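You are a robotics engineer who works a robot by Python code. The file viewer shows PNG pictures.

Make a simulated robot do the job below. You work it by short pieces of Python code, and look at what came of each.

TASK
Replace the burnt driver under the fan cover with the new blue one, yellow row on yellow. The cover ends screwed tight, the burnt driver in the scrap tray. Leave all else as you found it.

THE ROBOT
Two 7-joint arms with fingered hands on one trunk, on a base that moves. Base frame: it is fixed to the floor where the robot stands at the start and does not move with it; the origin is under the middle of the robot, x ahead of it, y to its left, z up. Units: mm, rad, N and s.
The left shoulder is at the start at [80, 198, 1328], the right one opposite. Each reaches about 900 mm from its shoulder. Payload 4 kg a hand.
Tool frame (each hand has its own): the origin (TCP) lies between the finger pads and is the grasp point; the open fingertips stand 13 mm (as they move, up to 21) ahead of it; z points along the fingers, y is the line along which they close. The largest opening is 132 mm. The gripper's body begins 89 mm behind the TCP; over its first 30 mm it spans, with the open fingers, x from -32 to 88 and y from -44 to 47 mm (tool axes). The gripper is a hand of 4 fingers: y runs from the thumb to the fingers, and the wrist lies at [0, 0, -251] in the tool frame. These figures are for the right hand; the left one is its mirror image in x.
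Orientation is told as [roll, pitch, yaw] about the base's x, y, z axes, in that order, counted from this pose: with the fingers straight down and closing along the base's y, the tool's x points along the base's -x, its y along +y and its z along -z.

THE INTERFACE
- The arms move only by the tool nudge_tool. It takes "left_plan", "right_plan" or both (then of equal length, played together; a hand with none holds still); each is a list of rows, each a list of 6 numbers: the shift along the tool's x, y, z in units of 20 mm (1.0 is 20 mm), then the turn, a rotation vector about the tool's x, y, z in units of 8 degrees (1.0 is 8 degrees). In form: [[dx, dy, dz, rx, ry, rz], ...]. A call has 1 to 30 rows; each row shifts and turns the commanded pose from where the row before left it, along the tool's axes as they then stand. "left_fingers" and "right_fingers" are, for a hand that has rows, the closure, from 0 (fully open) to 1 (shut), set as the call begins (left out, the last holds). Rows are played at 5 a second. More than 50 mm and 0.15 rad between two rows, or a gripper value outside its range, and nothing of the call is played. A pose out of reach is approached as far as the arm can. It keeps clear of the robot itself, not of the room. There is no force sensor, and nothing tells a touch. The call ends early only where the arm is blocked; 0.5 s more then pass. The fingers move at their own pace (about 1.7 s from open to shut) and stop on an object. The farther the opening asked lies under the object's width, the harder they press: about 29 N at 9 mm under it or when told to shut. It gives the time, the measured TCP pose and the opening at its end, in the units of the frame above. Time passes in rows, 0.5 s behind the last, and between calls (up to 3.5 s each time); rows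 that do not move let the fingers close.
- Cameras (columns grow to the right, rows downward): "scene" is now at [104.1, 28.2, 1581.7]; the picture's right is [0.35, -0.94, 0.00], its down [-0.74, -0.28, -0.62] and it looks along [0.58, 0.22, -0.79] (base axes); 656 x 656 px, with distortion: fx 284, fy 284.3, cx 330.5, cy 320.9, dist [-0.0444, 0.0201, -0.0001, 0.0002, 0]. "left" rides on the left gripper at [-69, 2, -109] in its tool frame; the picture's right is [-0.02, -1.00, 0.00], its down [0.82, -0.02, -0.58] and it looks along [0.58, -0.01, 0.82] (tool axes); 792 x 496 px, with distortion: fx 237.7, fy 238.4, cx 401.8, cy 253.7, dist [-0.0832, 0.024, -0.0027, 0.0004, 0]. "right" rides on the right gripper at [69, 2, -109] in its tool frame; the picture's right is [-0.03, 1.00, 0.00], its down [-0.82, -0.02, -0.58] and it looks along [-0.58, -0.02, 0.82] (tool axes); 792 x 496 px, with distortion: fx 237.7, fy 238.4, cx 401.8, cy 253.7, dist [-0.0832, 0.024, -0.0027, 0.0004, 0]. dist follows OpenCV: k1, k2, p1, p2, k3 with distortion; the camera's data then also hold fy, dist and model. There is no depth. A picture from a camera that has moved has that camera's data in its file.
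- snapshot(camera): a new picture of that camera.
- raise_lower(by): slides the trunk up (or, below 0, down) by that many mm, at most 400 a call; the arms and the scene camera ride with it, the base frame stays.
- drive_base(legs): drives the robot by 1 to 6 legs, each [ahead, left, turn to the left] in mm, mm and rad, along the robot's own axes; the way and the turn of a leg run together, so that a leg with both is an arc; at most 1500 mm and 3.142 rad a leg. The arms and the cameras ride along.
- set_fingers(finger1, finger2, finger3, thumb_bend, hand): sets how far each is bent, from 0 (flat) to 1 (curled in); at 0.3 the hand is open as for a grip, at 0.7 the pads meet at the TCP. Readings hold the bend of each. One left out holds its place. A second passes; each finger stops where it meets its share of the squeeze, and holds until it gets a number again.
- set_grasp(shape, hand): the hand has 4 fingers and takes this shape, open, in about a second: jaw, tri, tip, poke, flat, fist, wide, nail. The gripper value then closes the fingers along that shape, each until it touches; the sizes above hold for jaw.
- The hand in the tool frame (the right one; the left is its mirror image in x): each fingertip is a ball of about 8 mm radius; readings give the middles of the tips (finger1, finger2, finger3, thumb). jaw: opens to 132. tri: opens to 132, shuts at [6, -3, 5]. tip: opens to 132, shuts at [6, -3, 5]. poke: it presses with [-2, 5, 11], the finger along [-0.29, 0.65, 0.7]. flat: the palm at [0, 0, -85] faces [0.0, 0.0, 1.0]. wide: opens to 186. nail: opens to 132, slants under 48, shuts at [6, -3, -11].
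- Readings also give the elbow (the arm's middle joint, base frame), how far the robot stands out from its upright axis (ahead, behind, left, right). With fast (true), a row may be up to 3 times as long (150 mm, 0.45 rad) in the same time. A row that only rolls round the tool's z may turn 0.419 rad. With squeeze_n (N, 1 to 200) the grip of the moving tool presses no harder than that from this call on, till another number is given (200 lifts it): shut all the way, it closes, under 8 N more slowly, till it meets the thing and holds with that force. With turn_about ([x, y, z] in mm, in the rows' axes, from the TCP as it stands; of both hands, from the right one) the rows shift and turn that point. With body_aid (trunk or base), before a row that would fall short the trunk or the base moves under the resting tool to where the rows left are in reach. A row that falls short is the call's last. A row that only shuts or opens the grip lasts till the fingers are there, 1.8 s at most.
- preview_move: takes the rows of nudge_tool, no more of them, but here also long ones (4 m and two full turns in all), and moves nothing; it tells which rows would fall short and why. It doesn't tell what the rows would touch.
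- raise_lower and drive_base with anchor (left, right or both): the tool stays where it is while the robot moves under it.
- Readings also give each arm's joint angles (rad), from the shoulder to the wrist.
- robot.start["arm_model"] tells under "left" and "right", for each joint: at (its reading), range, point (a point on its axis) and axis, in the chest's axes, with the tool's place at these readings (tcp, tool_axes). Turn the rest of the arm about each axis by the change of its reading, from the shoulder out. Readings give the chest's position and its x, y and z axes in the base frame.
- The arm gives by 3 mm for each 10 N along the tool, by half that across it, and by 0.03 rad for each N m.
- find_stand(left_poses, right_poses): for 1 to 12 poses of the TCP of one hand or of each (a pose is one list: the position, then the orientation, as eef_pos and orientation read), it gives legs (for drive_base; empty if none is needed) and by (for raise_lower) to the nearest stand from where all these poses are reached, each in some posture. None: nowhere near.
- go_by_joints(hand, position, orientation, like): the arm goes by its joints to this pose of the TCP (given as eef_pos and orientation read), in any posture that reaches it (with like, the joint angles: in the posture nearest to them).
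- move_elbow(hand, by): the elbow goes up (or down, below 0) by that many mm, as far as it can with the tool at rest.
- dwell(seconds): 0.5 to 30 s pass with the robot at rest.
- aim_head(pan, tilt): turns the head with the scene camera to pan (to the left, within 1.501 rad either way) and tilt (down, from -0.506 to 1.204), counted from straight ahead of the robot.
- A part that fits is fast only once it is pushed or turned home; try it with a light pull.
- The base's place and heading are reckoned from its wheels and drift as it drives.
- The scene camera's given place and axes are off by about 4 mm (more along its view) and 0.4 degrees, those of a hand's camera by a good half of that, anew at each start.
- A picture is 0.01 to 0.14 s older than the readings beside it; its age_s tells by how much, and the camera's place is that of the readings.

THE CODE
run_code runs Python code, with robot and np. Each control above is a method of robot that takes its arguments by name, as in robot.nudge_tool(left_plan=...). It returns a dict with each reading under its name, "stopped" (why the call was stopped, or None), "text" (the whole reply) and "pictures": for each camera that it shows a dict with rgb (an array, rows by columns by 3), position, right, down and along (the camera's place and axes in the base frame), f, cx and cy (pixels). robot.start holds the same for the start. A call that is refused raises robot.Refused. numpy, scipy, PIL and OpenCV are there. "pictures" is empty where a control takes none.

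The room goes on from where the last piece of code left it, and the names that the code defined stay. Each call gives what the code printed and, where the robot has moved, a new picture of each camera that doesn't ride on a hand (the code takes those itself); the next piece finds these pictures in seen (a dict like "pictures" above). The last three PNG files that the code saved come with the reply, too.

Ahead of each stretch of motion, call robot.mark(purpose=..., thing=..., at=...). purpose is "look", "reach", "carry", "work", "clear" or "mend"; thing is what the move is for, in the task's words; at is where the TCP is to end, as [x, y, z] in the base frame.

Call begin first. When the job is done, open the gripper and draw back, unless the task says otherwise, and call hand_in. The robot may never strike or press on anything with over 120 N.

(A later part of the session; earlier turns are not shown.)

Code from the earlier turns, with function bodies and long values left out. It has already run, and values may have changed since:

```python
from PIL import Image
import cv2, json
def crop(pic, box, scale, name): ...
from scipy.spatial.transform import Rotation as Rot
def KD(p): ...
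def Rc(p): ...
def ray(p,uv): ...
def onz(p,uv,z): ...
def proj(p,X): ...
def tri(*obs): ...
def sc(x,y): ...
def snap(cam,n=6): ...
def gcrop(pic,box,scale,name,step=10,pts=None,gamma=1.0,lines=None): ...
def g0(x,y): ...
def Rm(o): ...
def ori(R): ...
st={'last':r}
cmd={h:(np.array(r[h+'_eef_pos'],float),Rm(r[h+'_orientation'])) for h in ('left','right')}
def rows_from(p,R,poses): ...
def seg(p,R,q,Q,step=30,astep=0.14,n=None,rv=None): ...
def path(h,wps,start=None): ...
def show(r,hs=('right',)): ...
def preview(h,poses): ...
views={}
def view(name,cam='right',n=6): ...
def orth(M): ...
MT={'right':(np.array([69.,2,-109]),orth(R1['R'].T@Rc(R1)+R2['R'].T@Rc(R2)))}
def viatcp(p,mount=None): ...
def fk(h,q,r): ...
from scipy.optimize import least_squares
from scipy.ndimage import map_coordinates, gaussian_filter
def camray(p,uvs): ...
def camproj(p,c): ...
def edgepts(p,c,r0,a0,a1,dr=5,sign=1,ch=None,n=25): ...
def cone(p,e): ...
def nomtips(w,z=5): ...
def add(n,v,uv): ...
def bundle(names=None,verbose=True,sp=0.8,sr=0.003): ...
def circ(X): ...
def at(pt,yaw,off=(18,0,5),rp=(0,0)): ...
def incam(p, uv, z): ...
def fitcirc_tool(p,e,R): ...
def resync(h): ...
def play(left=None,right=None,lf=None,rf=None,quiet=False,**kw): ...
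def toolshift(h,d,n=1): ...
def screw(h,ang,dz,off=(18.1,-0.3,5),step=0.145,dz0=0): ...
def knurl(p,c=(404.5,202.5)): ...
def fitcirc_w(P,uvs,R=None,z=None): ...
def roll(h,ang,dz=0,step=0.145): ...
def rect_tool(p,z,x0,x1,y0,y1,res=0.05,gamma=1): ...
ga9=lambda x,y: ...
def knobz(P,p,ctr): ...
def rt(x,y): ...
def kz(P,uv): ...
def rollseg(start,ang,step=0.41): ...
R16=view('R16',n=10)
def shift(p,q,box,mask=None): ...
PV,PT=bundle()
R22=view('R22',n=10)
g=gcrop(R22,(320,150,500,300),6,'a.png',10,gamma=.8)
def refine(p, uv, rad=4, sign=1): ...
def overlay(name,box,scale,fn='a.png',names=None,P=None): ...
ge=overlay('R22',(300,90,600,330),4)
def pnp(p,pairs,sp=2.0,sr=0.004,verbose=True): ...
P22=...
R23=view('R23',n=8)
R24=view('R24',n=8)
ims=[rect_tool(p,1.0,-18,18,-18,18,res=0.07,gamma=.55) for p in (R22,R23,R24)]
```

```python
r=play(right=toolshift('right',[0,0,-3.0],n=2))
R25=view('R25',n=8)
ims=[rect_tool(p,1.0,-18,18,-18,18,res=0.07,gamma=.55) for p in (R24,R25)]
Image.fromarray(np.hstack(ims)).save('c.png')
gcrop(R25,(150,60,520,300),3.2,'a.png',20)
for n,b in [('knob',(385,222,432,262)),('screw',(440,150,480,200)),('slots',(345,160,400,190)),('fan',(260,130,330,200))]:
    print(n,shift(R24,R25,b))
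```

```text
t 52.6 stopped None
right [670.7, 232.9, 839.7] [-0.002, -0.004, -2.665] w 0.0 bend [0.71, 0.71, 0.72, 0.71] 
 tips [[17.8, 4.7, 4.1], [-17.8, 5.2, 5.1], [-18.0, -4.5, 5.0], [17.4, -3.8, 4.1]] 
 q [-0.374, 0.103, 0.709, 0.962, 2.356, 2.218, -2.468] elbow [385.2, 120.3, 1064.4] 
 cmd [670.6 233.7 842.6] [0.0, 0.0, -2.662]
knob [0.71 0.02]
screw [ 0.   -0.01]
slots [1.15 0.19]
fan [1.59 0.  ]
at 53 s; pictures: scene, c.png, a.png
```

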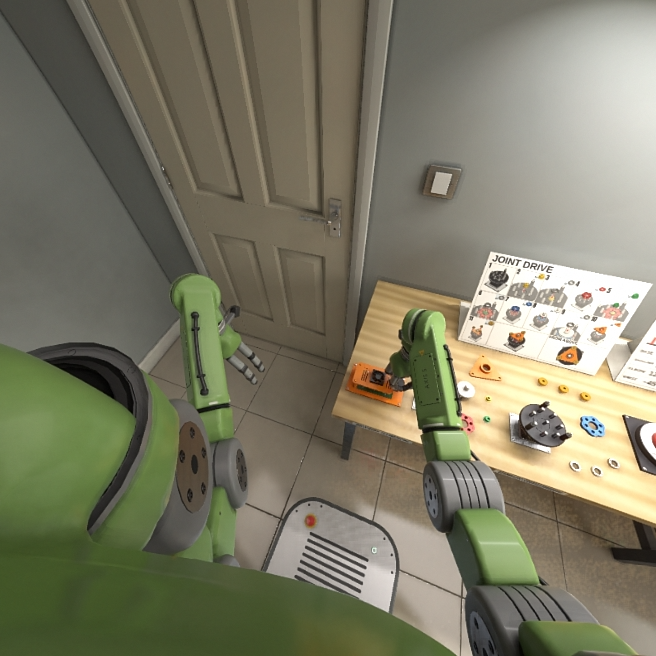

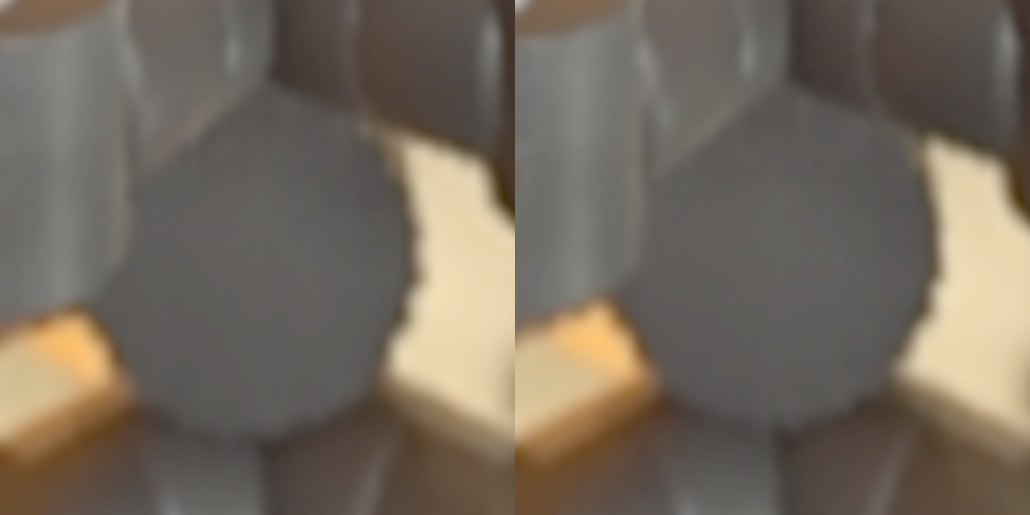

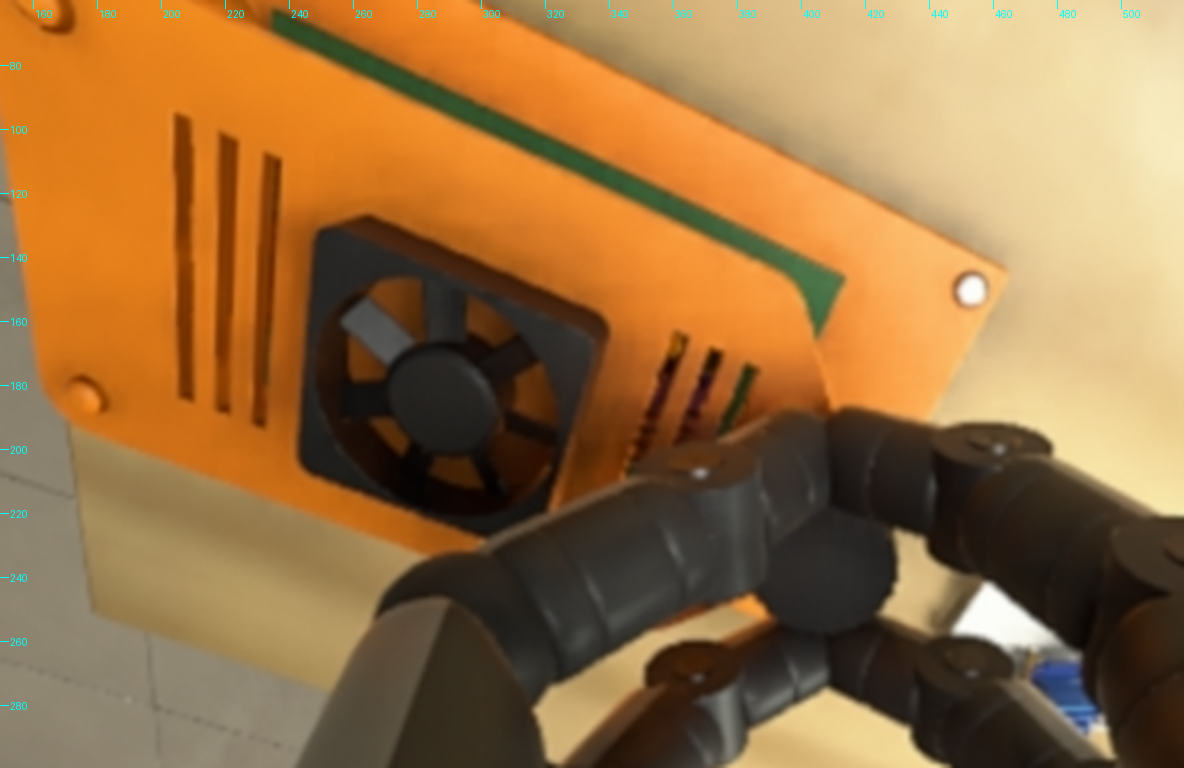

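```python
def ribphase(name,c0,z,arcs,dbg=None):
    p=views[name]; t,M=MT['right']; G=p['rgb'].astype(float).mean(2); G=np.sqrt(G)
    c=np.array(c0,float); yaw=ori(p['R'])[2]
    ang=np.radians(np.concatenate([np.arange(a,b,1.0) for a,b in arcs]))  # tool angle: 0=+x (toward camera), 90=+y
    for it in range(3):
        rr=np.arange(10.3,14.6,0.05); X=np.stack([c[0]+np.outer(np.cos(ang),rr),c[1]+np.outer(np.sin(ang),rr),np.full((len(ang),len(rr)),z)],-1)
        uv=camproj(p,(X.reshape(-1,3)-t)@M); pr=map_coordinates(G,[uv[:,1],uv[:,0]],order=3).reshape(len(ang),-1)
        lo=pr[:,:10].mean(1)[:,None]; hi=pr[:,-10:].mean(1)[:,None]; fr=np.clip((pr-lo)/(hi-lo),0,1); re=rr[-1]-fr.sum(1)*0.05
        w=np.minimum(np.abs(hi-lo)[:,0]/3,1)
        A=np.c_[np.ones(len(ang)),np.cos(ang),np.sin(ang),np.cos(24*ang),np.sin(24*ang)]
        x=np.linalg.lstsq(A*w[:,None],re*w,rcond=None)[0]; c+=x[1:3]
    res=re-A[:,:3]@x[:3]
    ph=np.degrees(np.arctan2(x[4],x[3]))/24   # rib at this tool angle
    world=(np.degrees(yaw)+180-ph)%15
    amp={N:round(2*abs((res*w*np.exp(1j*N*ang)).sum()/w.sum()),3) for N in (20,22,24,26,28)}
    print(name,'c',c,'R %.2f'%x[0],'tool ph %.1f'%(ph%15),'world ph %.1f'%world,amp)
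ribphase('R4',(18.5,0,32.5),31.5,[(100,260)]) if False else None
ribphase('R4',(18.5,0),31.5,[(95,255)])
ribphase('R6',(19,0),18,[(95,255)])
ribphase('R7',(17,0.8),0.8,[(90,270)])
ribphase('R8',(18.2,-.5),1.5,[(120,240)])
ribphase('R10',(17.5,2),1.5,[(90,270)])
ribphase('R11',(0.5,.5),0.3,[(90,140),(205,270)])
ribphase('R16',(0,.5),0,[(90,140),(205,270)])
ribphase('R20',(-22,3),22,[(90,270)])
ribphase('R21',(0.5,-.3),19.3,[(90,270)])
ribphase('R22',(-1,-.2),0.2,[(90,270)])
```

```text
R4 c [19.14 -0.65] R 12.09 tool ph 5.6 world ph 9.0 {20: np.float64(0.006), 22: np.float64(0.03), 24: np.float64(0.21), 26: np.float64(0.028), 28: np.float64(0.018)}
R6 c [19.6  -0.25] R 12.20 tool ph 5.9 world ph 8.8 {20: np.float64(0.013), 22: np.float64(0.012), 24: np.float64(0.193), 26: np.float64(0.048), 28: np.float64(0.018)}
R7 c [17.51  0.67] R 12.29 tool ph 0.3 world ph 9.0 {20: np.float64(0.013), 22: np.float64(0.034), 24: np.float64(0.21), 26: np.float64(0.012), 28: np.float64(0.008)}
R8 c [18.35 -0.98] R 11.97 tool ph 0.6 world ph 8.8 {20: np.float64(0.05), 22: np.float64(0.079), 24: np.float64(0.215), 26: np.float64(0.092), 28: np.float64(0.048)}
R10 c [17.38  2.05] R 12.06 tool ph 1.9 world ph 7.4 {20: np.float64(0.059), 22: np.float64(0.105), 24: np.float64(0.229), 26: np.float64(0.026), 28: np.float64(0.068)}
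R11 c [-0.03  0.37] R 12.33 tool ph 4.9 world ph 7.4 {20: np.float64(0.032), 22: np.float64(0.122), 24: np.float64(0.208), 26: np.float64(0.068), 28: np.float64(0.078)}
R16 c [-0.45  0.32] R 12.29 tool ph 3.8 world ph 8.5 {20: np.float64(0.042), 22: np.float64(0.146), 24: np.float64(0.177), 26: np.float64(0.082), 28: np.float64(0.024)}
R20 c [-27.86   1.5 ] R 12.40 tool ph 4.3 world ph 0.7 {20: np.float64(0.028), 22: np.float64(0.017), 24: np.float64(0.161), 26: np.float64(0.063), 28: np.float64(0.023)}
R21 c [ 0.07 -0.37] R 12.20 tool ph 5.2 world ph 14.7 {20: np.float64(0.026), 22: np.float64(0.022), 24: np.float64(0.171), 26: np.float64(0.06), 28: np.float64(0.024)}
R22 c [-1.1  -0.43] R 12.22 tool ph 4.6 world ph 0.3 {20: np.float64(0.054), 22: np.float64(0.055), 24: np.float64(0.221), 26: np.float64(0.027), 28: np.float64(0.028)}
at 53 s; pictures: none, as the robot has not moved
```

```python
ribphase('R12',(0,0),1.0,[(60,120),(140,220),(245,262)])
ribphase('R13',(-1.5,1.5),0.8,[(60,120),(140,220),(230,255)])
ribphase('R14',(0,-1.8),2.0,[(60,120),(140,220),(230,250)])
ribphase('R17',(-0.5,0),-0.5,[(70,120),(160,200),(240,280)])
ribphase('R23',(0,0),1.5,[(55,120),(240,290)])
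ribphase('R24',(0,-.5),1.5,[(55,125),(230,255)])
ribphase('R25',(0,0),2.5,[(55,125),(230,255)])
```

```text
R12 c [-0.12  0.23] R 12.29 tool ph 4.3 world ph 8.0 {20: np.float64(0.062), 22: np.float64(0.044), 24: np.float64(0.185), 26: np.float64(0.052), 28: np.float64(0.016)}
R13 c [-1.54  1.38] R 12.59 tool ph 1.1 world ph 3.8 {20: np.float64(0.006), 22: np.float64(0.041), 24: np.float64(0.203), 26: np.float64(0.028), 28: np.float64(0.054)}
R14 c [-0.45 -1.65] R 12.30 tool ph 4.2 world ph 7.9 {20: np.float64(0.011), 22: np.float64(0.045), 24: np.float64(0.201), 26: np.float64(0.069), 28: np.float64(0.051)}
R17 c [-2.67  0.35] R 12.09 tool ph 0.1 world ph 12.3 {20: np.float64(0.194), 22: np.float64(0.307), 24: np.float64(0.2), 26: np.float64(0.053), 28: np.float64(0.072)}
R23 c [-0.09 -0.21] R 12.50 tool ph 13.4 world ph 6.5 {20: np.float64(0.082), 22: np.float64(0.082), 24: np.float64(0.064), 26: np.float64(0.038), 28: np.float64(0.022)}
R24 c [ 0.19 -0.78] R 12.32 tool ph 8.0 world ph 4.6 {20: np.float64(0.092), 22: np.float64(0.142), 24: np.float64(0.111), 26: np.float64(0.052), 28: np.float64(0.047)}
R25 c [ 0.05 -0.15] R 12.27 tool ph 7.3 world ph 5.0 {20: np.float64(0.046), 22: np.float64(0.109), 24: np.float64(0.112), 26: np.float64(0.049), 28: np.float64(0.031)}
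at 53 s; pictures: none, as the robot has not moved
```

```python
P=path('right',[([670.6,234.0,841.0],None,dict(n=2))])
P+=rollseg(P[-1],-((ori(cmd['right'][1])[2]+1.88)%(2*np.pi)))
P+=path('right',[([670.6,234.0,839.0],None,dict(n=1))],start=P[-1])
print(preview('right',P),ori(P[-1][1]))
robot.mark(purpose="reach",thing="fan cover screw",at=[670.6,234.0,839.0])
r=play(right=P,rf=0.72)
R26=view('R26',n=10); g=gcrop(R26,(320,150,500,300),6,'a.png',10,gamma=.8)
ribphase('R26',(0,.5),0.5,[(90,140),(205,270)])
for n,b in [('slots',(375,150,435,195)),('fan',(322,140,380,172)),('screw',(352,229,367,243)),('pad',(378,264,435,284)),('knob top edge',(392,216,424,228)),('knob',(381,222,435,252)),('screw br',(455,165,480,185))]:
    print(n,shift(R16,R26,b))
```

```text
every row is in reach
right fingertips at the last pose, as now bent (base frame): [[680.0, 248.0, 834.0], [670.0, 214.0, 833.0], [661.0, 217.0, 833.0], [672.0, 251.0, 834.0]] [ 0.    0.   -1.88]
t 56.8 stopped None
right [670.4, 231.8, 837.6] [-0.002, 0.002, -1.88] w 36.9 bend [0.59, 0.59, 0.59, 0.59] 
 tips [[17.6, 25.8, 5.2], [-17.8, 26.9, 5.1], [-18.1, -25.7, 4.8], [19.0, -25.8, 4.7]] 
 q [-0.372, 0.353, 0.129, 1.395, 2.239, 2.393, 2.915] elbow [387.4, 125.2, 1032.9] 
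 cmd [670.6 234.  839. ] [0.0, 0.0, -1.88]
R26 c [0.03 0.67] R 12.10 tool ph 6.6 world ph 5.7 {20: np.float64(0.052), 22: np.float64(0.084), 24: np.float64(0.177), 26: np.float64(0.124), 28: np.float64(0.044)}
slots [-0.   -0.95]
fan [ 0.41 -1.21]
screw [ 0.31 -0.9 ]
pad [ 0.09 -1.13]
knob top edge [ 0.14 -1.85]
knob [ 0.29 -1.76]
screw br [-0.08 -0.75]
at 57 s; pictures: scene, a.png
```

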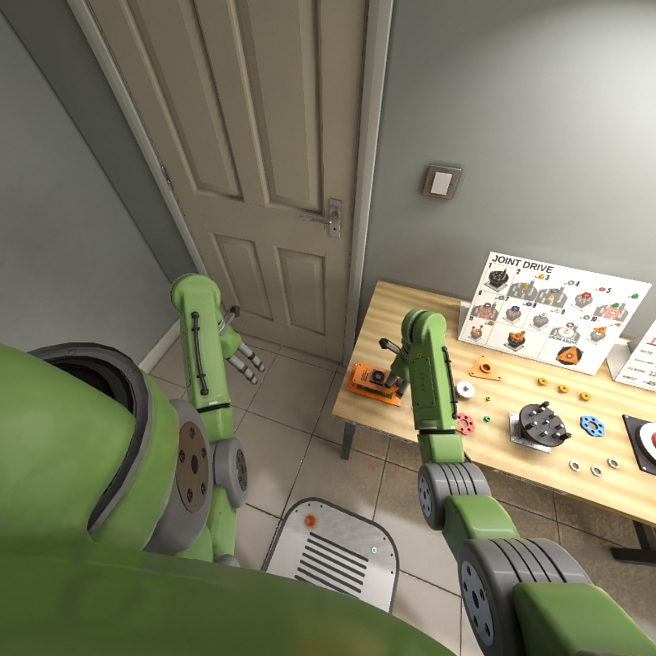

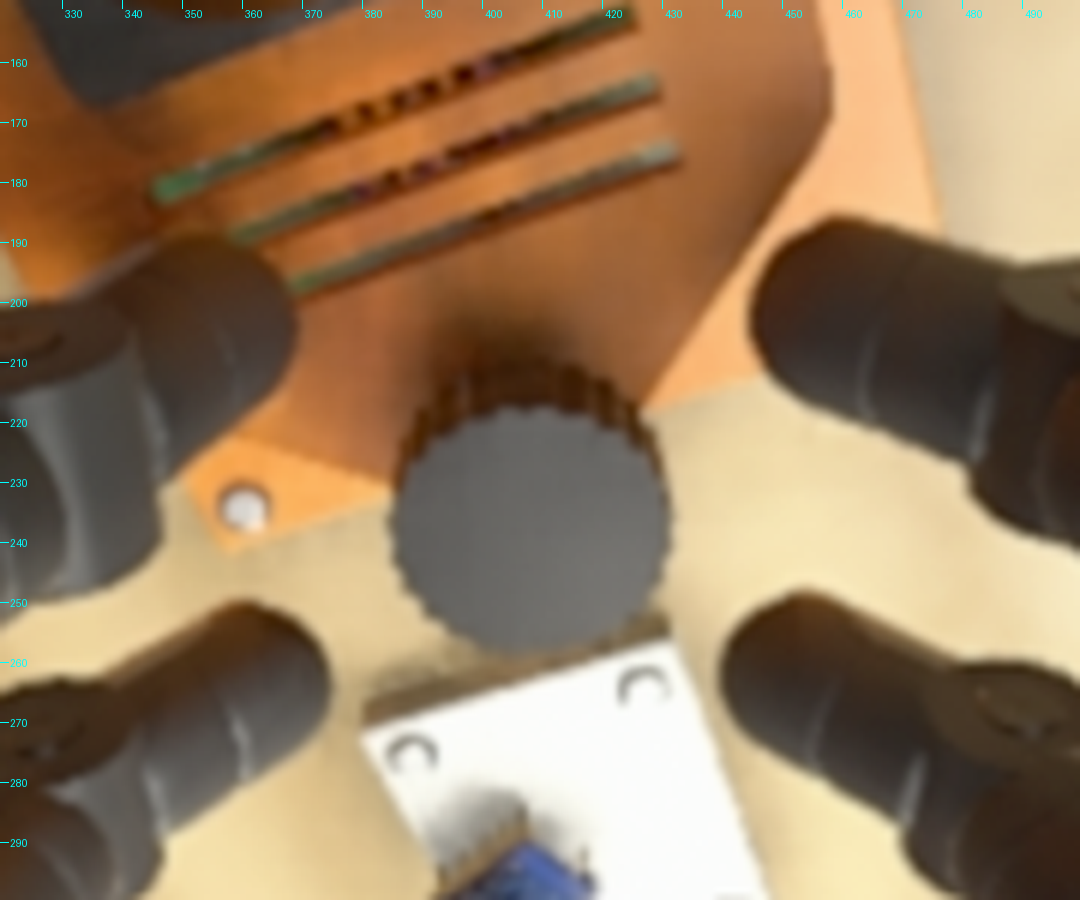

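```python
p_,R_=cmd['right']
tgt=p_+R_@np.array([-18,0.6,-1.8])
robot.mark(purpose="reach",thing="fan cover screw",at=[float(x) for x in tgt])
r=play(right=toolshift('right',[-18,0.6,-1.8],n=2),quiet=True)
r=robot.set_fingers(finger2=0.9,finger3=0.9,hand='right'); st['last']=r; show(r)
R27=view('R27',n=8); g=overlay('R27',(280,0,510,280),4)
ribphase('R27',(18,0),3.3,[(90,270)])
```

```text
t 58.6 stopped None
right [665.5, 216.2, 840.1] [-0.002, -0.001, -1.877] w 37.1 bend [0.59, 0.73, 0.73, 0.59] 
 tips [[17.6, 25.8, 5.2], [-18.4, 4.9, -2.2], [-18.1, -6.0, -1.0], [19.0, -25.8, 4.7]] 
 q [-0.344, 0.309, 0.155, 1.433, 2.21, 2.433, 2.855] elbow [382.4, 118.5, 1031.3] 
 cmd [665.69 216.67 840.8 ] [0.0, 0.0, -1.88]
{'knob': [406.1, 203.7], 'fan': [347.8, 50.4], 'scr fr': [357.2, 211.9], 'scr br': [471.9, 171.0], 's1f': [350.3, 170.0], 's1b': [433.2, 137.1], 's3f': [339.2, 146.7], 's3b': [425.5, 110.3], 'pad fl': [376.9, 253.4], 'pad bl': [431.6, 236.5], 'pad s fl': [386.3, 257.9], 'pad s bl': [426.4, 245.1], 'pcb br': [451.1, 139.6], 'pcb fr': [352.5, 177.3]}
R27 c [16.75  0.78] R 12.22 tool ph 6.2 world ph 6.2 {20: np.float64(0.007), 22: np.float64(0.05), 24: np.float64(0.236), 26: np.float64(0.009), 28: np.float64(0.034)}
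at 59 s; pictures: scene, a.png
```

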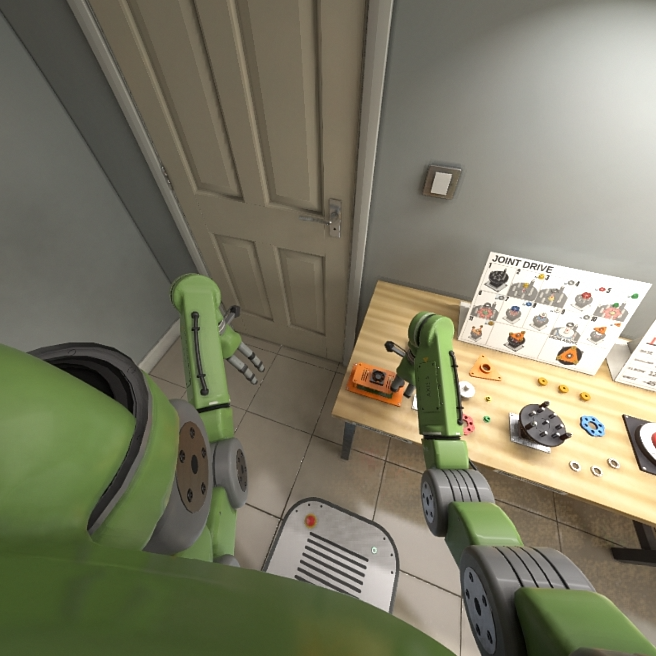

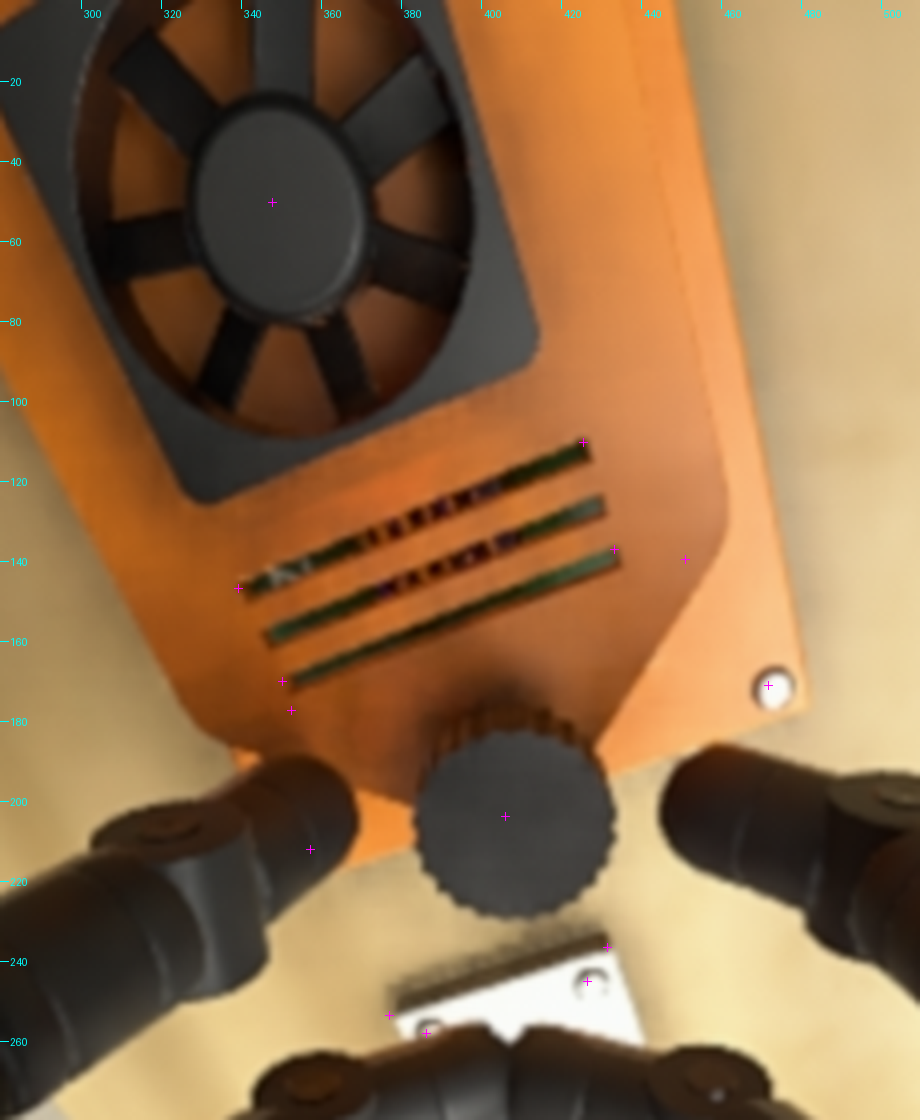

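```python
r=play(right=toolshift('right',[-1.4,0.3,0.5]),quiet=True)
r=robot.set_fingers(finger1=0.72,thumb_bend=0.72,hand='right'); st['last']=r; show(r)
R28=view('R28',n=8); g=overlay('R28',(280,0,510,280),4)
ribphase('R28',(18,0),3.8,[(120,240)])
for n,b in [('slots',(350,110,435,170)),('fan',(322,20,380,90)),('pad',(385,235,435,254)),('knob',(395,215,422,235)),('screw br',(462,162,485,183))]:
    print(n,shift(R27,R28,b))
```

```text
t 59.9 stopped None
right [660.8, 216.5, 840.7] [-0.007, 0.005, -1.873] w 20.0 bend [0.61, 0.73, 0.73, 0.69] 
 tips [[18.6, 22.2, 7.8], [-18.4, 4.9, -2.2], [-18.1, -6.0, -1.0], [17.9, -13.1, 8.1]] 
 q [-0.34, 0.304, 0.157, 1.436, 2.211, 2.438, 2.845] elbow [379.2, 112.8, 1026.2] 
 cmd [665.55 215.25 840.3 ] [0.0, 0.0, -1.88]
{'knob': [415.7, 200.8], 'fan': [361.0, 46.4], 'scr fr': [363.8, 210.1], 'scr br': [479.2, 169.8], 's1f': [359.7, 167.0], 's1b': [443.3, 134.5], 's3f': [349.2, 143.4], 's3b': [436.3, 107.6], 'pad fl': [382.6, 252.1], 'pad bl': [437.8, 235.3], 'pad s fl': [392.0, 256.7], 'pad s bl': [432.4, 244.0], 'pcb br': [459.1, 138.1], 'pcb fr': [359.8, 175.3]}
R28 c [20.58 -2.1 ] R 17.89 tool ph 2.2 world ph 10.5 {20: np.float64(0.124), 22: np.float64(0.071), 24: np.float64(0.06), 26: np.float64(0.198), 28: np.float64(0.162)}
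slots [ 0.01 -1.49]
fan [-0.08 26.7 ]
pad [ 0.3  -0.85]
knob [0. 0.]
screw br [  -1.33 -165.97]
at 60 s; pictures: scene, a.png
```

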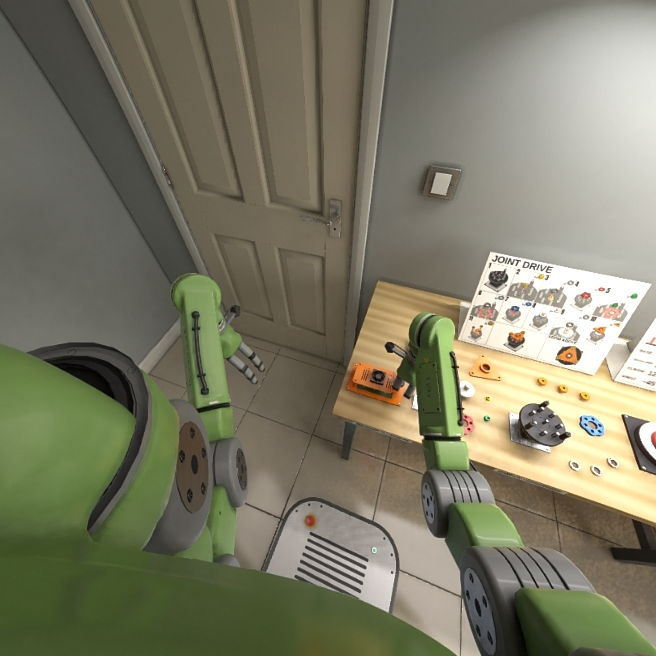

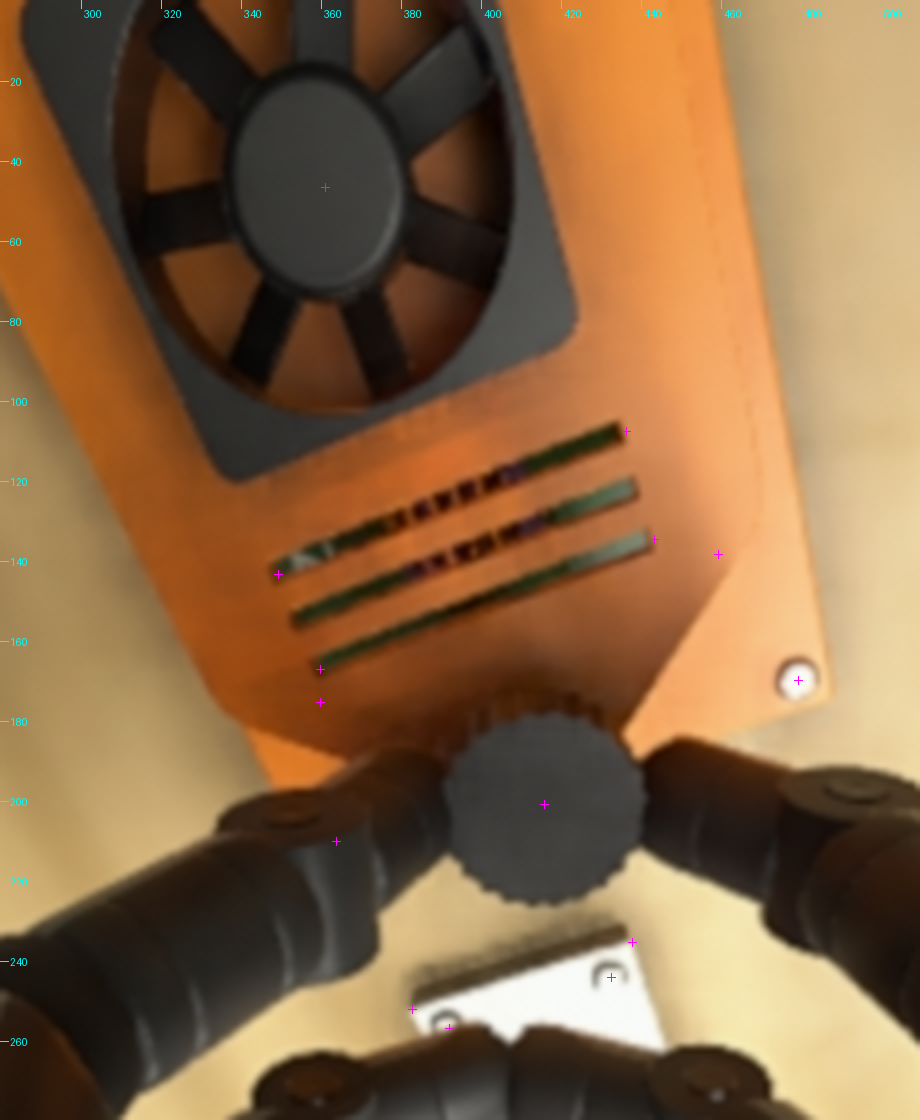

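```python
def ribauto(name,z,arcs=[(125,235)]):
    p=views[name]; tp=p['tips']; c0=(18,(tp[0,1]+tp[3,1])/2)
    ribphase(name,c0,z,arcs)
ribauto('R28',4.5)
P=screw('right',np.radians(37.5),0.4,off=(18.1,0.3,5),step=0.1)
robot.mark(purpose="work",thing="fan cover screw",at=[float(x) for x in P[-1][0]])
r=play(right=P)
R29=view('R29',n=8); g=overlay('R29',(280,0,510,280),4)
ribauto('R29',4.5)
```

```text
R28 c [18.17  4.33] R 12.36 tool ph 6.6 world ph 6.0 {20: np.float64(0.048), 22: np.float64(0.113), 24: np.float64(0.244), 26: np.float64(0.133), 28: np.float64(0.03)}
t 61.7 stopped None
right [673.1, 214.3, 840.4] [-0.001, 0.011, -1.224] w 20.0 bend [0.61, 0.73, 0.73, 0.69] 
 tips [[18.7, 22.2, 7.8], [-18.4, 4.9, -2.2], [-18.1, -6.0, -1.0], [19.2, -12.6, 7.8]] 
 q [-0.328, 0.318, 0.199, 1.358, 2.244, 2.395, 2.217] elbow [390.5, 117.5, 1037.2] 
 cmd [677.19 215.26 840.7 ] [0.0, 0.0, -1.226]
{'knob': [415.4, 201.7], 'fan': [468.8, 44.2], 'scr fr': [345.7, 174.8], 'scr br': [461.3, 208.8], 's1f': [384.8, 137.1], 's1b': [468.7, 164.8], 's3f': [391.7, 109.9], 's3b': [479.0, 140.6], 'pad fl': [335.5, 224.0], 'pad bl': [394.6, 239.6], 'pad s fl': [341.7, 233.5], 'pad s bl': [385.0, 244.1], 'pcb br': [465.0, 174.2], 'pcb fr': [365.4, 141.8]}
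R29 c [17.78  3.87] R 12.07 tool ph 10.0 world ph 9.9 {20: np.float64(0.024), 22: np.float64(0.157), 24: np.float64(0.212), 26: np.float64(0.06), 28: np.float64(0.04)}
at 62 s; pictures: scene, a.png
```

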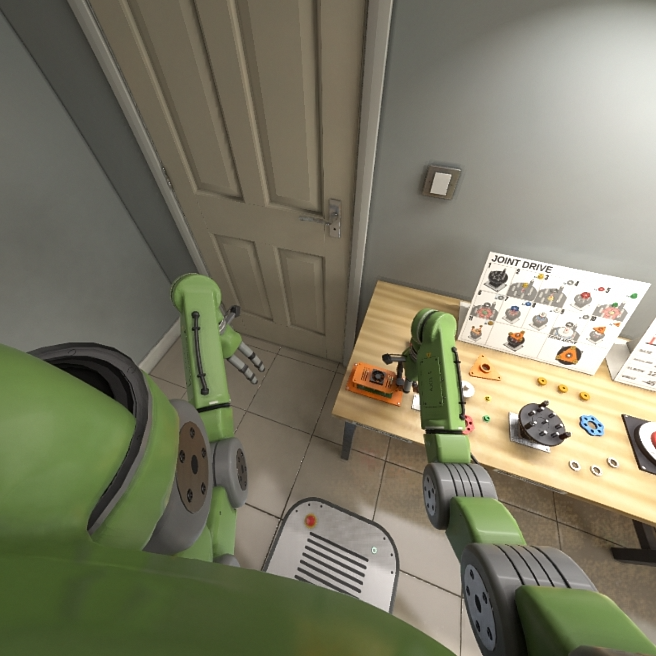

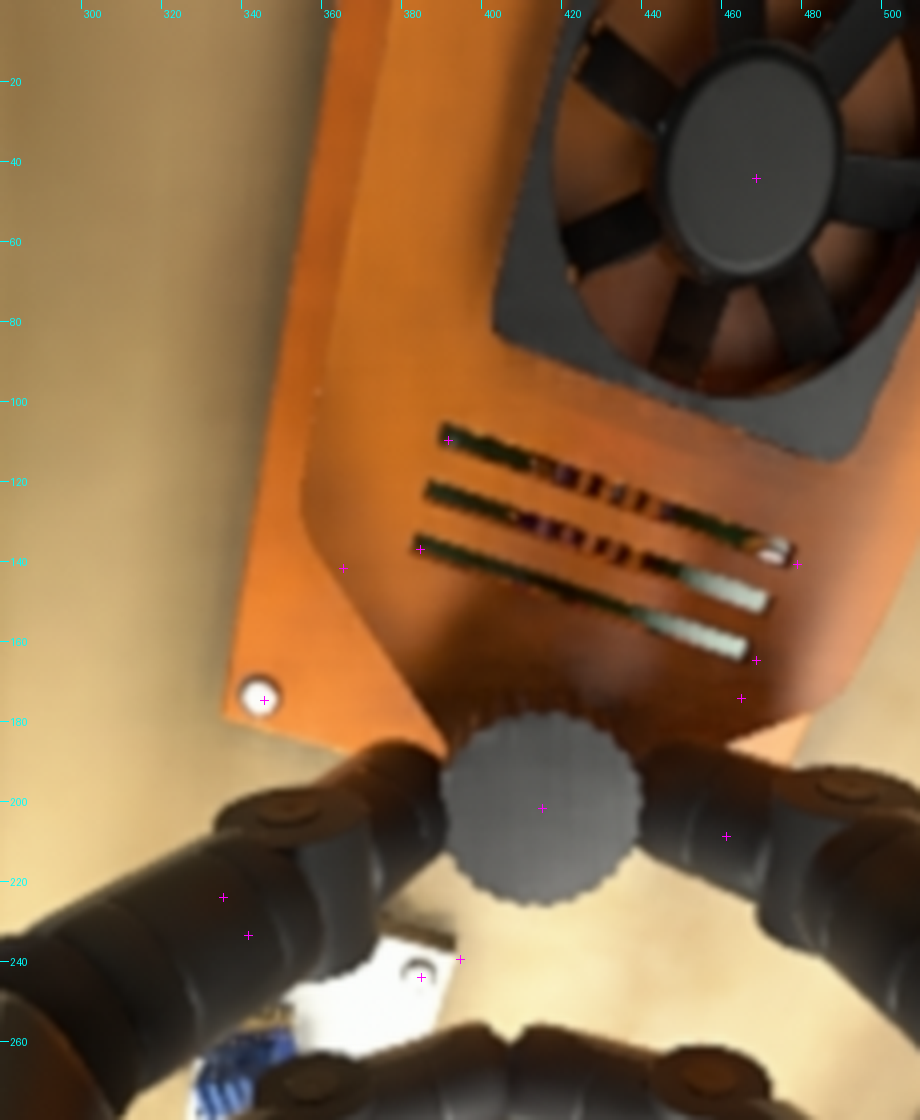

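```python
P=screw('right',np.radians(142.5),0.8,off=(18.1,0.3,5),step=0.14)
robot.mark(purpose="work",thing="fan cover screw",at=[float(x) for x in P[-1][0]])
r=play(right=P)
R30=view('R30',n=8); g=overlay('R30',(280,60,540,300),4)
ribauto('R30',4.5); ribauto('R30',4.5,[(-50,50),(130,230)])
```

```text
t 65.7 stopped None
right [680.4, 248.6, 841.5] [-0.002, -0.004, 1.264] w 20.0 bend [0.6, 0.73, 0.73, 0.7] 
 tips [[18.7, 22.2, 7.8], [-18.4, 4.9, -2.2], [-18.1, -6.0, -1.0], [19.2, -12.6, 7.8]] 
 q [-0.396, 0.264, 0.421, 1.138, 2.313, 2.288, -0.133] elbow [392.6, 131.8, 1055.5] 
 cmd [677.14 249.55 841.5 ] [0.0, 0.0, 1.262]
{'knob': [415.8, 203.9], 'fan': [446.5, 287.0], 'scr fr': [469.4, 129.6], 'scr br': [346.4, 177.6], 's1f': [463.2, 215.5], 's1b': [392.2, 238.7], 's3f': [467.3, 232.4], 's3b': [399.2, 253.6], 'pad bl': [377.0, 91.8], 'pad s bl': [382.8, 75.1], 'pcb br': [371.9, 204.6], 'pcb fr': [464.7, 170.9], 'pcb fl': [488.9, 283.3]}
R30 c [19.87  5.32] R 13.87 tool ph 1.4 world ph 11.1 {20: np.float64(0.053), 22: np.float64(0.033), 24: np.float64(0.003), 26: np.float64(0.028), 28: np.float64(0.078)}
R30 c [18.06  4.72] R 12.63 tool ph 10.9 world ph 1.5 {20: np.float64(0.08), 22: np.float64(0.043), 24: np.float64(0.104), 26: np.float64(0.119), 28: np.float64(0.062)}
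at 66 s; pictures: scene, a.png
```

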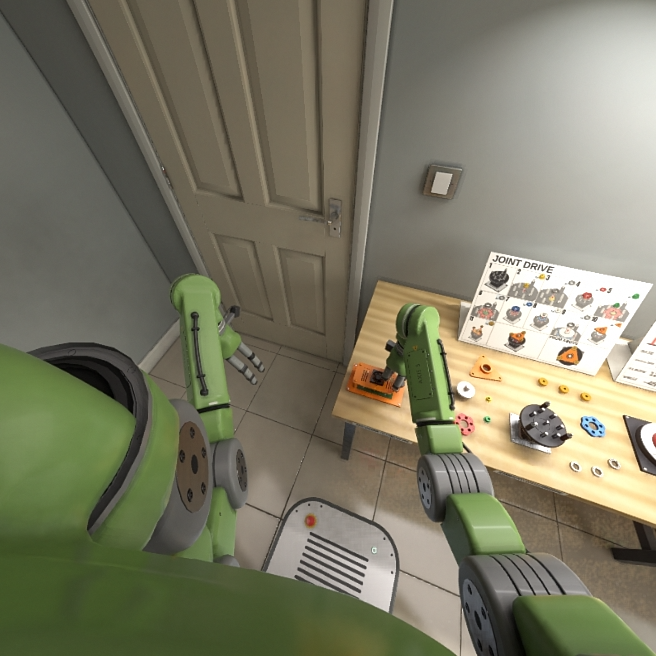

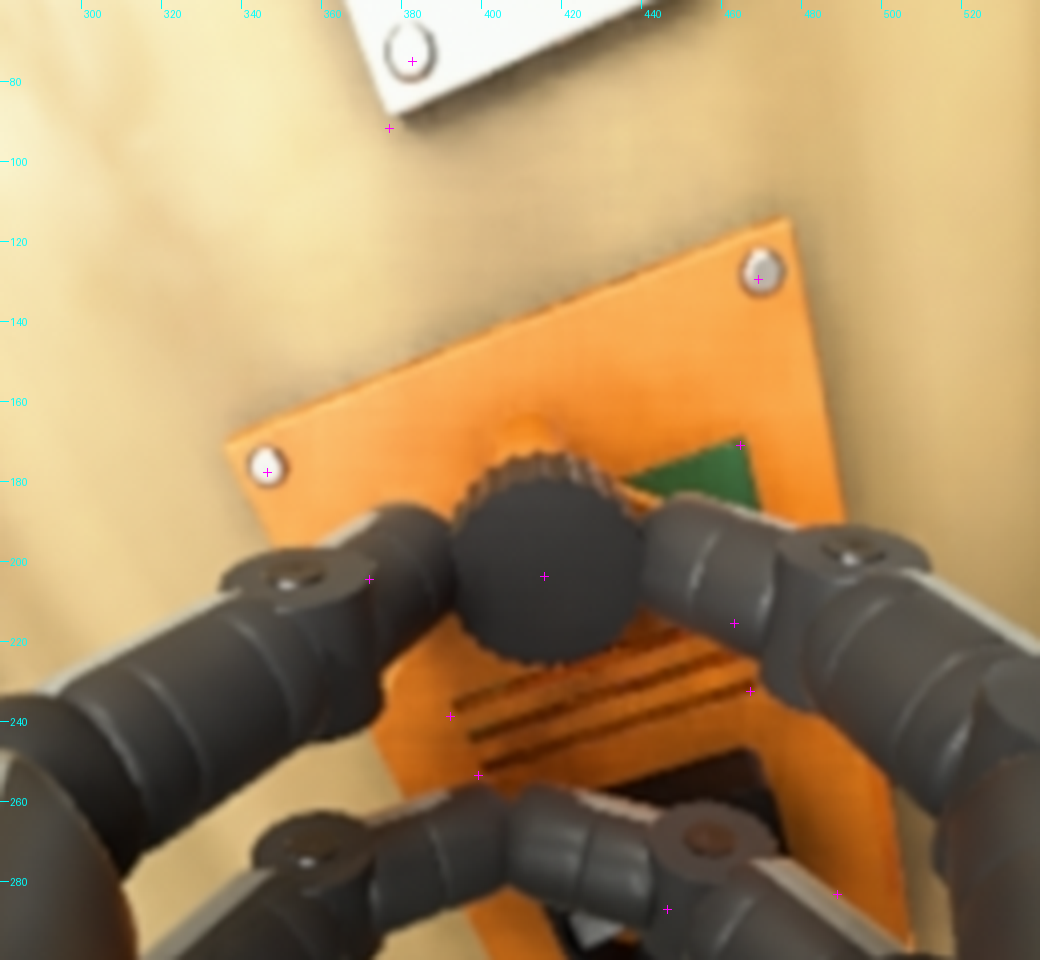

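```python
P=screw('right',2.65,0.6,off=(18.1,0.3,5),step=0.145)
print(preview('right',P))
robot.mark(purpose="work",thing="fan cover screw",at=[float(x) for x in P[-1][0]])
r=play(right=P)
R31=view('R31',n=8); g=overlay('R31',(120,20,520,280),3,'a.png')
ribauto('R31',4.5)
r=play(right=toolshift('right',[0,0,-3.0],n=2))
R32=view('R32',n=8); g=overlay('R32',(120,20,520,280),3,'b.png')
ribauto('R32',4.5)
```

```text
every row is in reach
right fingertips at the last pose, as now bent (base frame): [[686.0, 216.0, 832.0], [649.0, 203.0, 842.0], [641.0, 211.0, 841.0], [663.0, 242.0, 832.0]]
t 69.8 stopped None
right [654.7, 222.6, 841.6] [-0.006, 0.004, -2.364] w 20.1 bend [0.61, 0.73, 0.73, 0.7] 
 tips [[18.7, 22.2, 7.8], [-18.4, 4.9, -2.2], [-18.1, -6.0, -1.0], [19.2, -12.6, 7.8]] 
 q [-0.358, 0.002, 0.81, 0.972, 2.353, 2.234, -2.791] elbow [368.7, 111.8, 1060.1] 
 cmd [658.14 220.01 842.1 ] [0.0, 0.0, -2.372]
{'knob': [413.6, 200.3], 'fan': [301.9, 101.4], 'scr fr': [386.4, 225.7], 'scr br': [472.9, 135.8], 's1f': [355.7, 194.5], 's1b': [410.2, 127.9], 's3f': [337.5, 180.0], 's3b': [390.9, 108.9], 'pad fl': [421.4, 254.7], 'pad bl': [464.8, 216.8], 'pad br': [510.5, 258.9], 'pad s fl': [431.7, 255.2], 'pad s bl': [463.8, 227.1], 'pinF': [148.0, 48.6], 'pcb br': [436.9, 118.2], 'pcb fr': [367.9, 198.0], 'pcb fl': [220.9, 82.6]}
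R31 c [17.51  4.08] R 12.27 tool ph 13.7 world ph 0.9 {20: np.float64(0.038), 22: np.float64(0.12), 24: np.float64(0.213), 26: np.float64(0.089), 28: np.float64(0.034)}
t 70.4 stopped None
right [654.8, 222.4, 842.1] [-0.013, 0.001, -2.366] w 20.2 bend [0.61, 0.73, 0.73, 0.7] 
 tips [[18.7, 22.2, 7.8], [-18.4, 4.9, -2.2], [-18.1, -6.0, -1.0], [19.2, -12.6, 7.8]] 
 q [-0.354, 0.005, 0.813, 0.967, 2.353, 2.241, -2.798] elbow [365.8, 109.9, 1059.6] 
 cmd [658.14 220.01 845.1 ] [0.0, 0.0, -2.372]
{'knob': [413.2, 199.8], 'fan': [301.8, 101.3], 'scr fr': [386.7, 225.0], 'scr br': [473.1, 135.2], 's1f': [355.7, 194.0], 's1b': [409.8, 127.6], 's3f': [337.5, 179.5], 's3b': [390.5, 108.6], 'pad fl': [421.7, 254.1], 'pad bl': [465.0, 216.2], 'pad br': [510.9, 258.5], 'pad s fl': [432.0, 254.6], 'pad s bl': [464.1, 226.6], 'pinF': [150.0, 49.4], 'pcb br': [437.0, 117.7], 'pcb fr': [368.3, 197.4], 'pcb fl': [222.0, 82.6]}
R32 c [17.71  3.82] R 12.17 tool ph 13.6 world ph 0.8 {20: np.float64(0.029), 22: np.float64(0.127), 24: np.float64(0.214), 26: np.float64(0.101), 28: np.float64(0.015)}
at 70 s; pictures: scene, a.png, b.png
```

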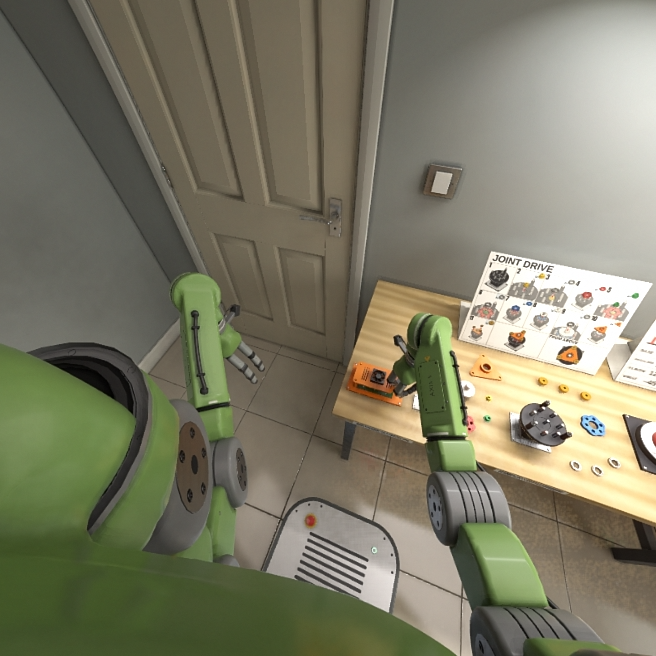

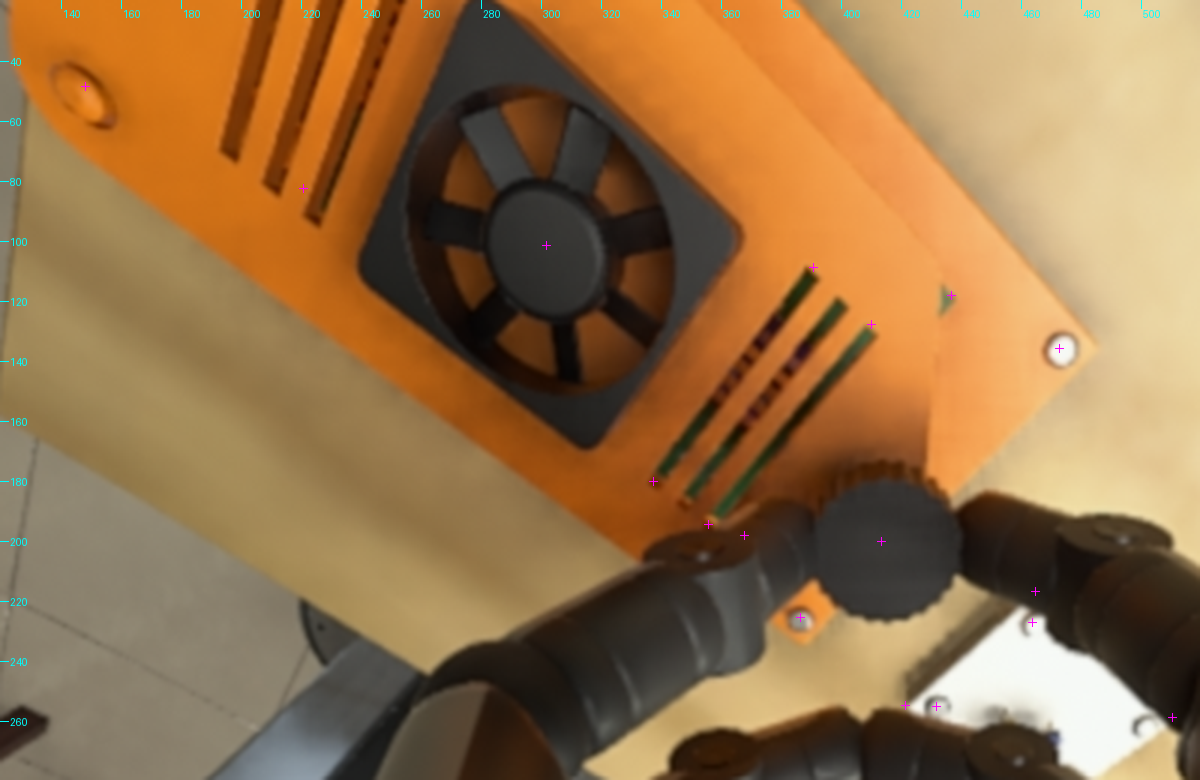

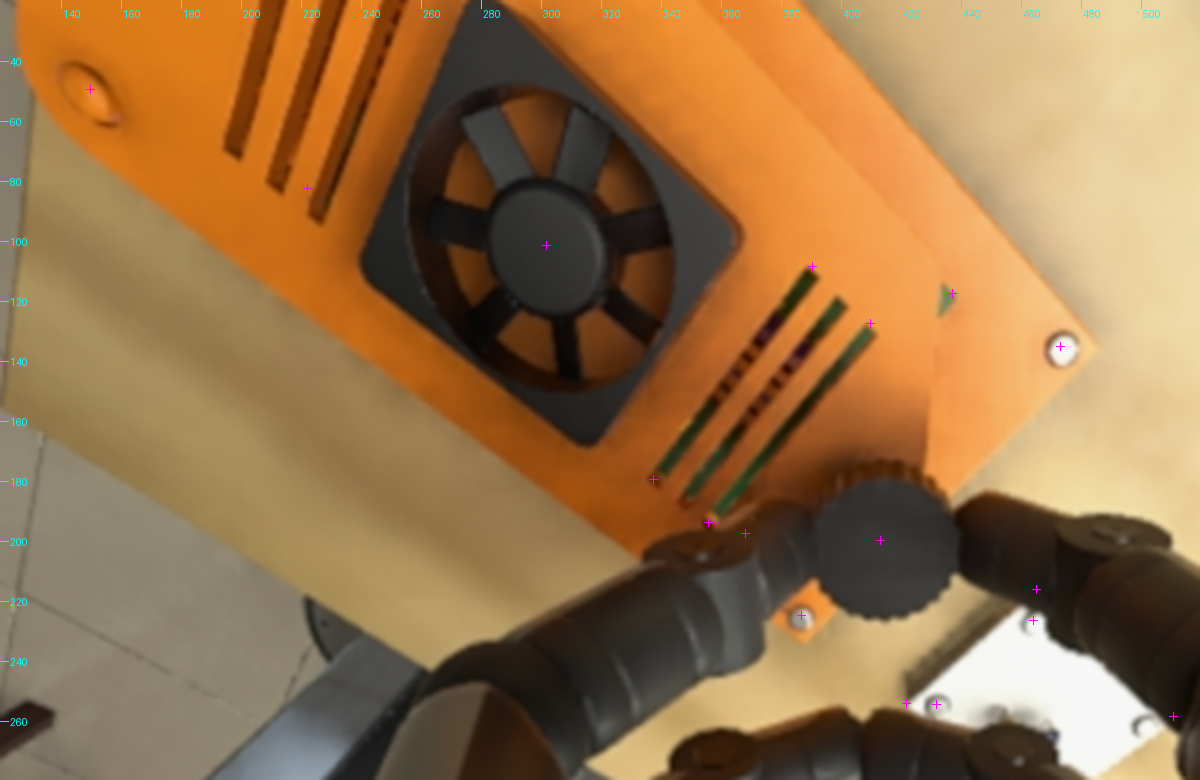

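```python
KO=np.array([18.1,0.3,5])
def about(h,rows,off=KO,**kw):
    # rows: list of (dz_world, yaw change) turned about the pinch point, played with turn_about
    p,R=cmd[h]; plan=[]
    for dz,a in rows:
        plan.append([0,0,float(-dz/20),0,0,float(-a/np.radians(8))])
        c=p+R@off+[0,0,dz]; R=Rot.from_rotvec([0,0,a]).as_matrix()@R; p=c-R@off
    r=robot.nudge_tool(**{h+'_plan':plan},turn_about=[float(x) for x in off],**kw); st['last']=r; cmd[h]=(p,R)
    extra={k:v for k,v in r.items() if k not in robot.start and 'allow a turn' not in k}
    if extra or r['stopped']: print('NOTE',extra,r['stopped']); resync(h)
    show(r,(h,)); return r
print(np.round(ori(cmd['right'][1]),4))
robot.mark(purpose="reach",thing="fan cover screw",at=[665.5,215.3,841.0])
r=play(right=toolshift('right',[0,0,4.0]),quiet=True)
r=robot.set_fingers(finger1=0.59,thumb_bend=0.59,hand='right'); st['last']=r; print(r['right_fingertips'])
tot=np.radians(180)+2.65
r=about('right',[(0,-tot/15)]*15)
R33=view('R33',n=8); g=overlay('R33',(280,0,510,280),4)
ribphase('R33',(18,0),3.3,[(90,270)])
def shift2(p,q,box,sr=8):
    a=cv2.cvtColor(p['rgb'],cv2.COLOR_RGB2GRAY).astype(np.float32); b=cv2.cvtColor(q['rgb'],cv2.COLOR_RGB2GRAY).astype(np.float32)
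    x0,y0,x1,y1=box; m=cv2.matchTemplate(b[y0-sr:y1+sr,x0-sr:x1+sr],a[y0:y1,x0:x1],cv2.TM_CCOEFF_NORMED); j,i=np.unravel_index(m.argmax(),m.shape)
    a=cv2.GaussianBlur(a,(0,0),.8); b=cv2.GaussianBlur(b,(0,0),.8); V,U=np.mgrid[y0:y1,x0:x1]; A=a[y0:y1,x0:x1]
    f=lambda x:(map_coordinates(b,[V+x[1],U+x[0]],order=3)*x[2]+x[3]-A).ravel()
    return least_squares(f,[i-sr+.01,j-sr+.01,1,0],loss='soft_l1',f_scale=5).x[:2]
for n,b in [('slots',(335,105,440,175)),('fan',(322,20,380,90)),('fan corner',(320,105,345,132)),('pad',(378,230,440,253)),('knob',(385,200,433,234)),('screw br',(462,162,485,183))]:
    print(n,shift2(R27,R33,b))
```

```text
[ 0.    0.   -2.37]
[[18.0, 26.4, 5.0], [-18.4, 4.9, -2.2], [-18.1, -6.0, -1.0], [18.6, -26.3, 4.5]]
Traceback (most recent call last):
  File "code58", line 18, in <module>
    r=about('right',[(0,-tot/15)]*15)
  File "code58", line 9, in about
    r=robot.nudge_tool(**{h+'_plan':plan},turn_about=[float(x) for x in off],**kw); st['last']=r; cmd[h]=(p,R)
Refused: row 1 steps farther than a row can; nothing moved
at 72 s; pictures: scene
```

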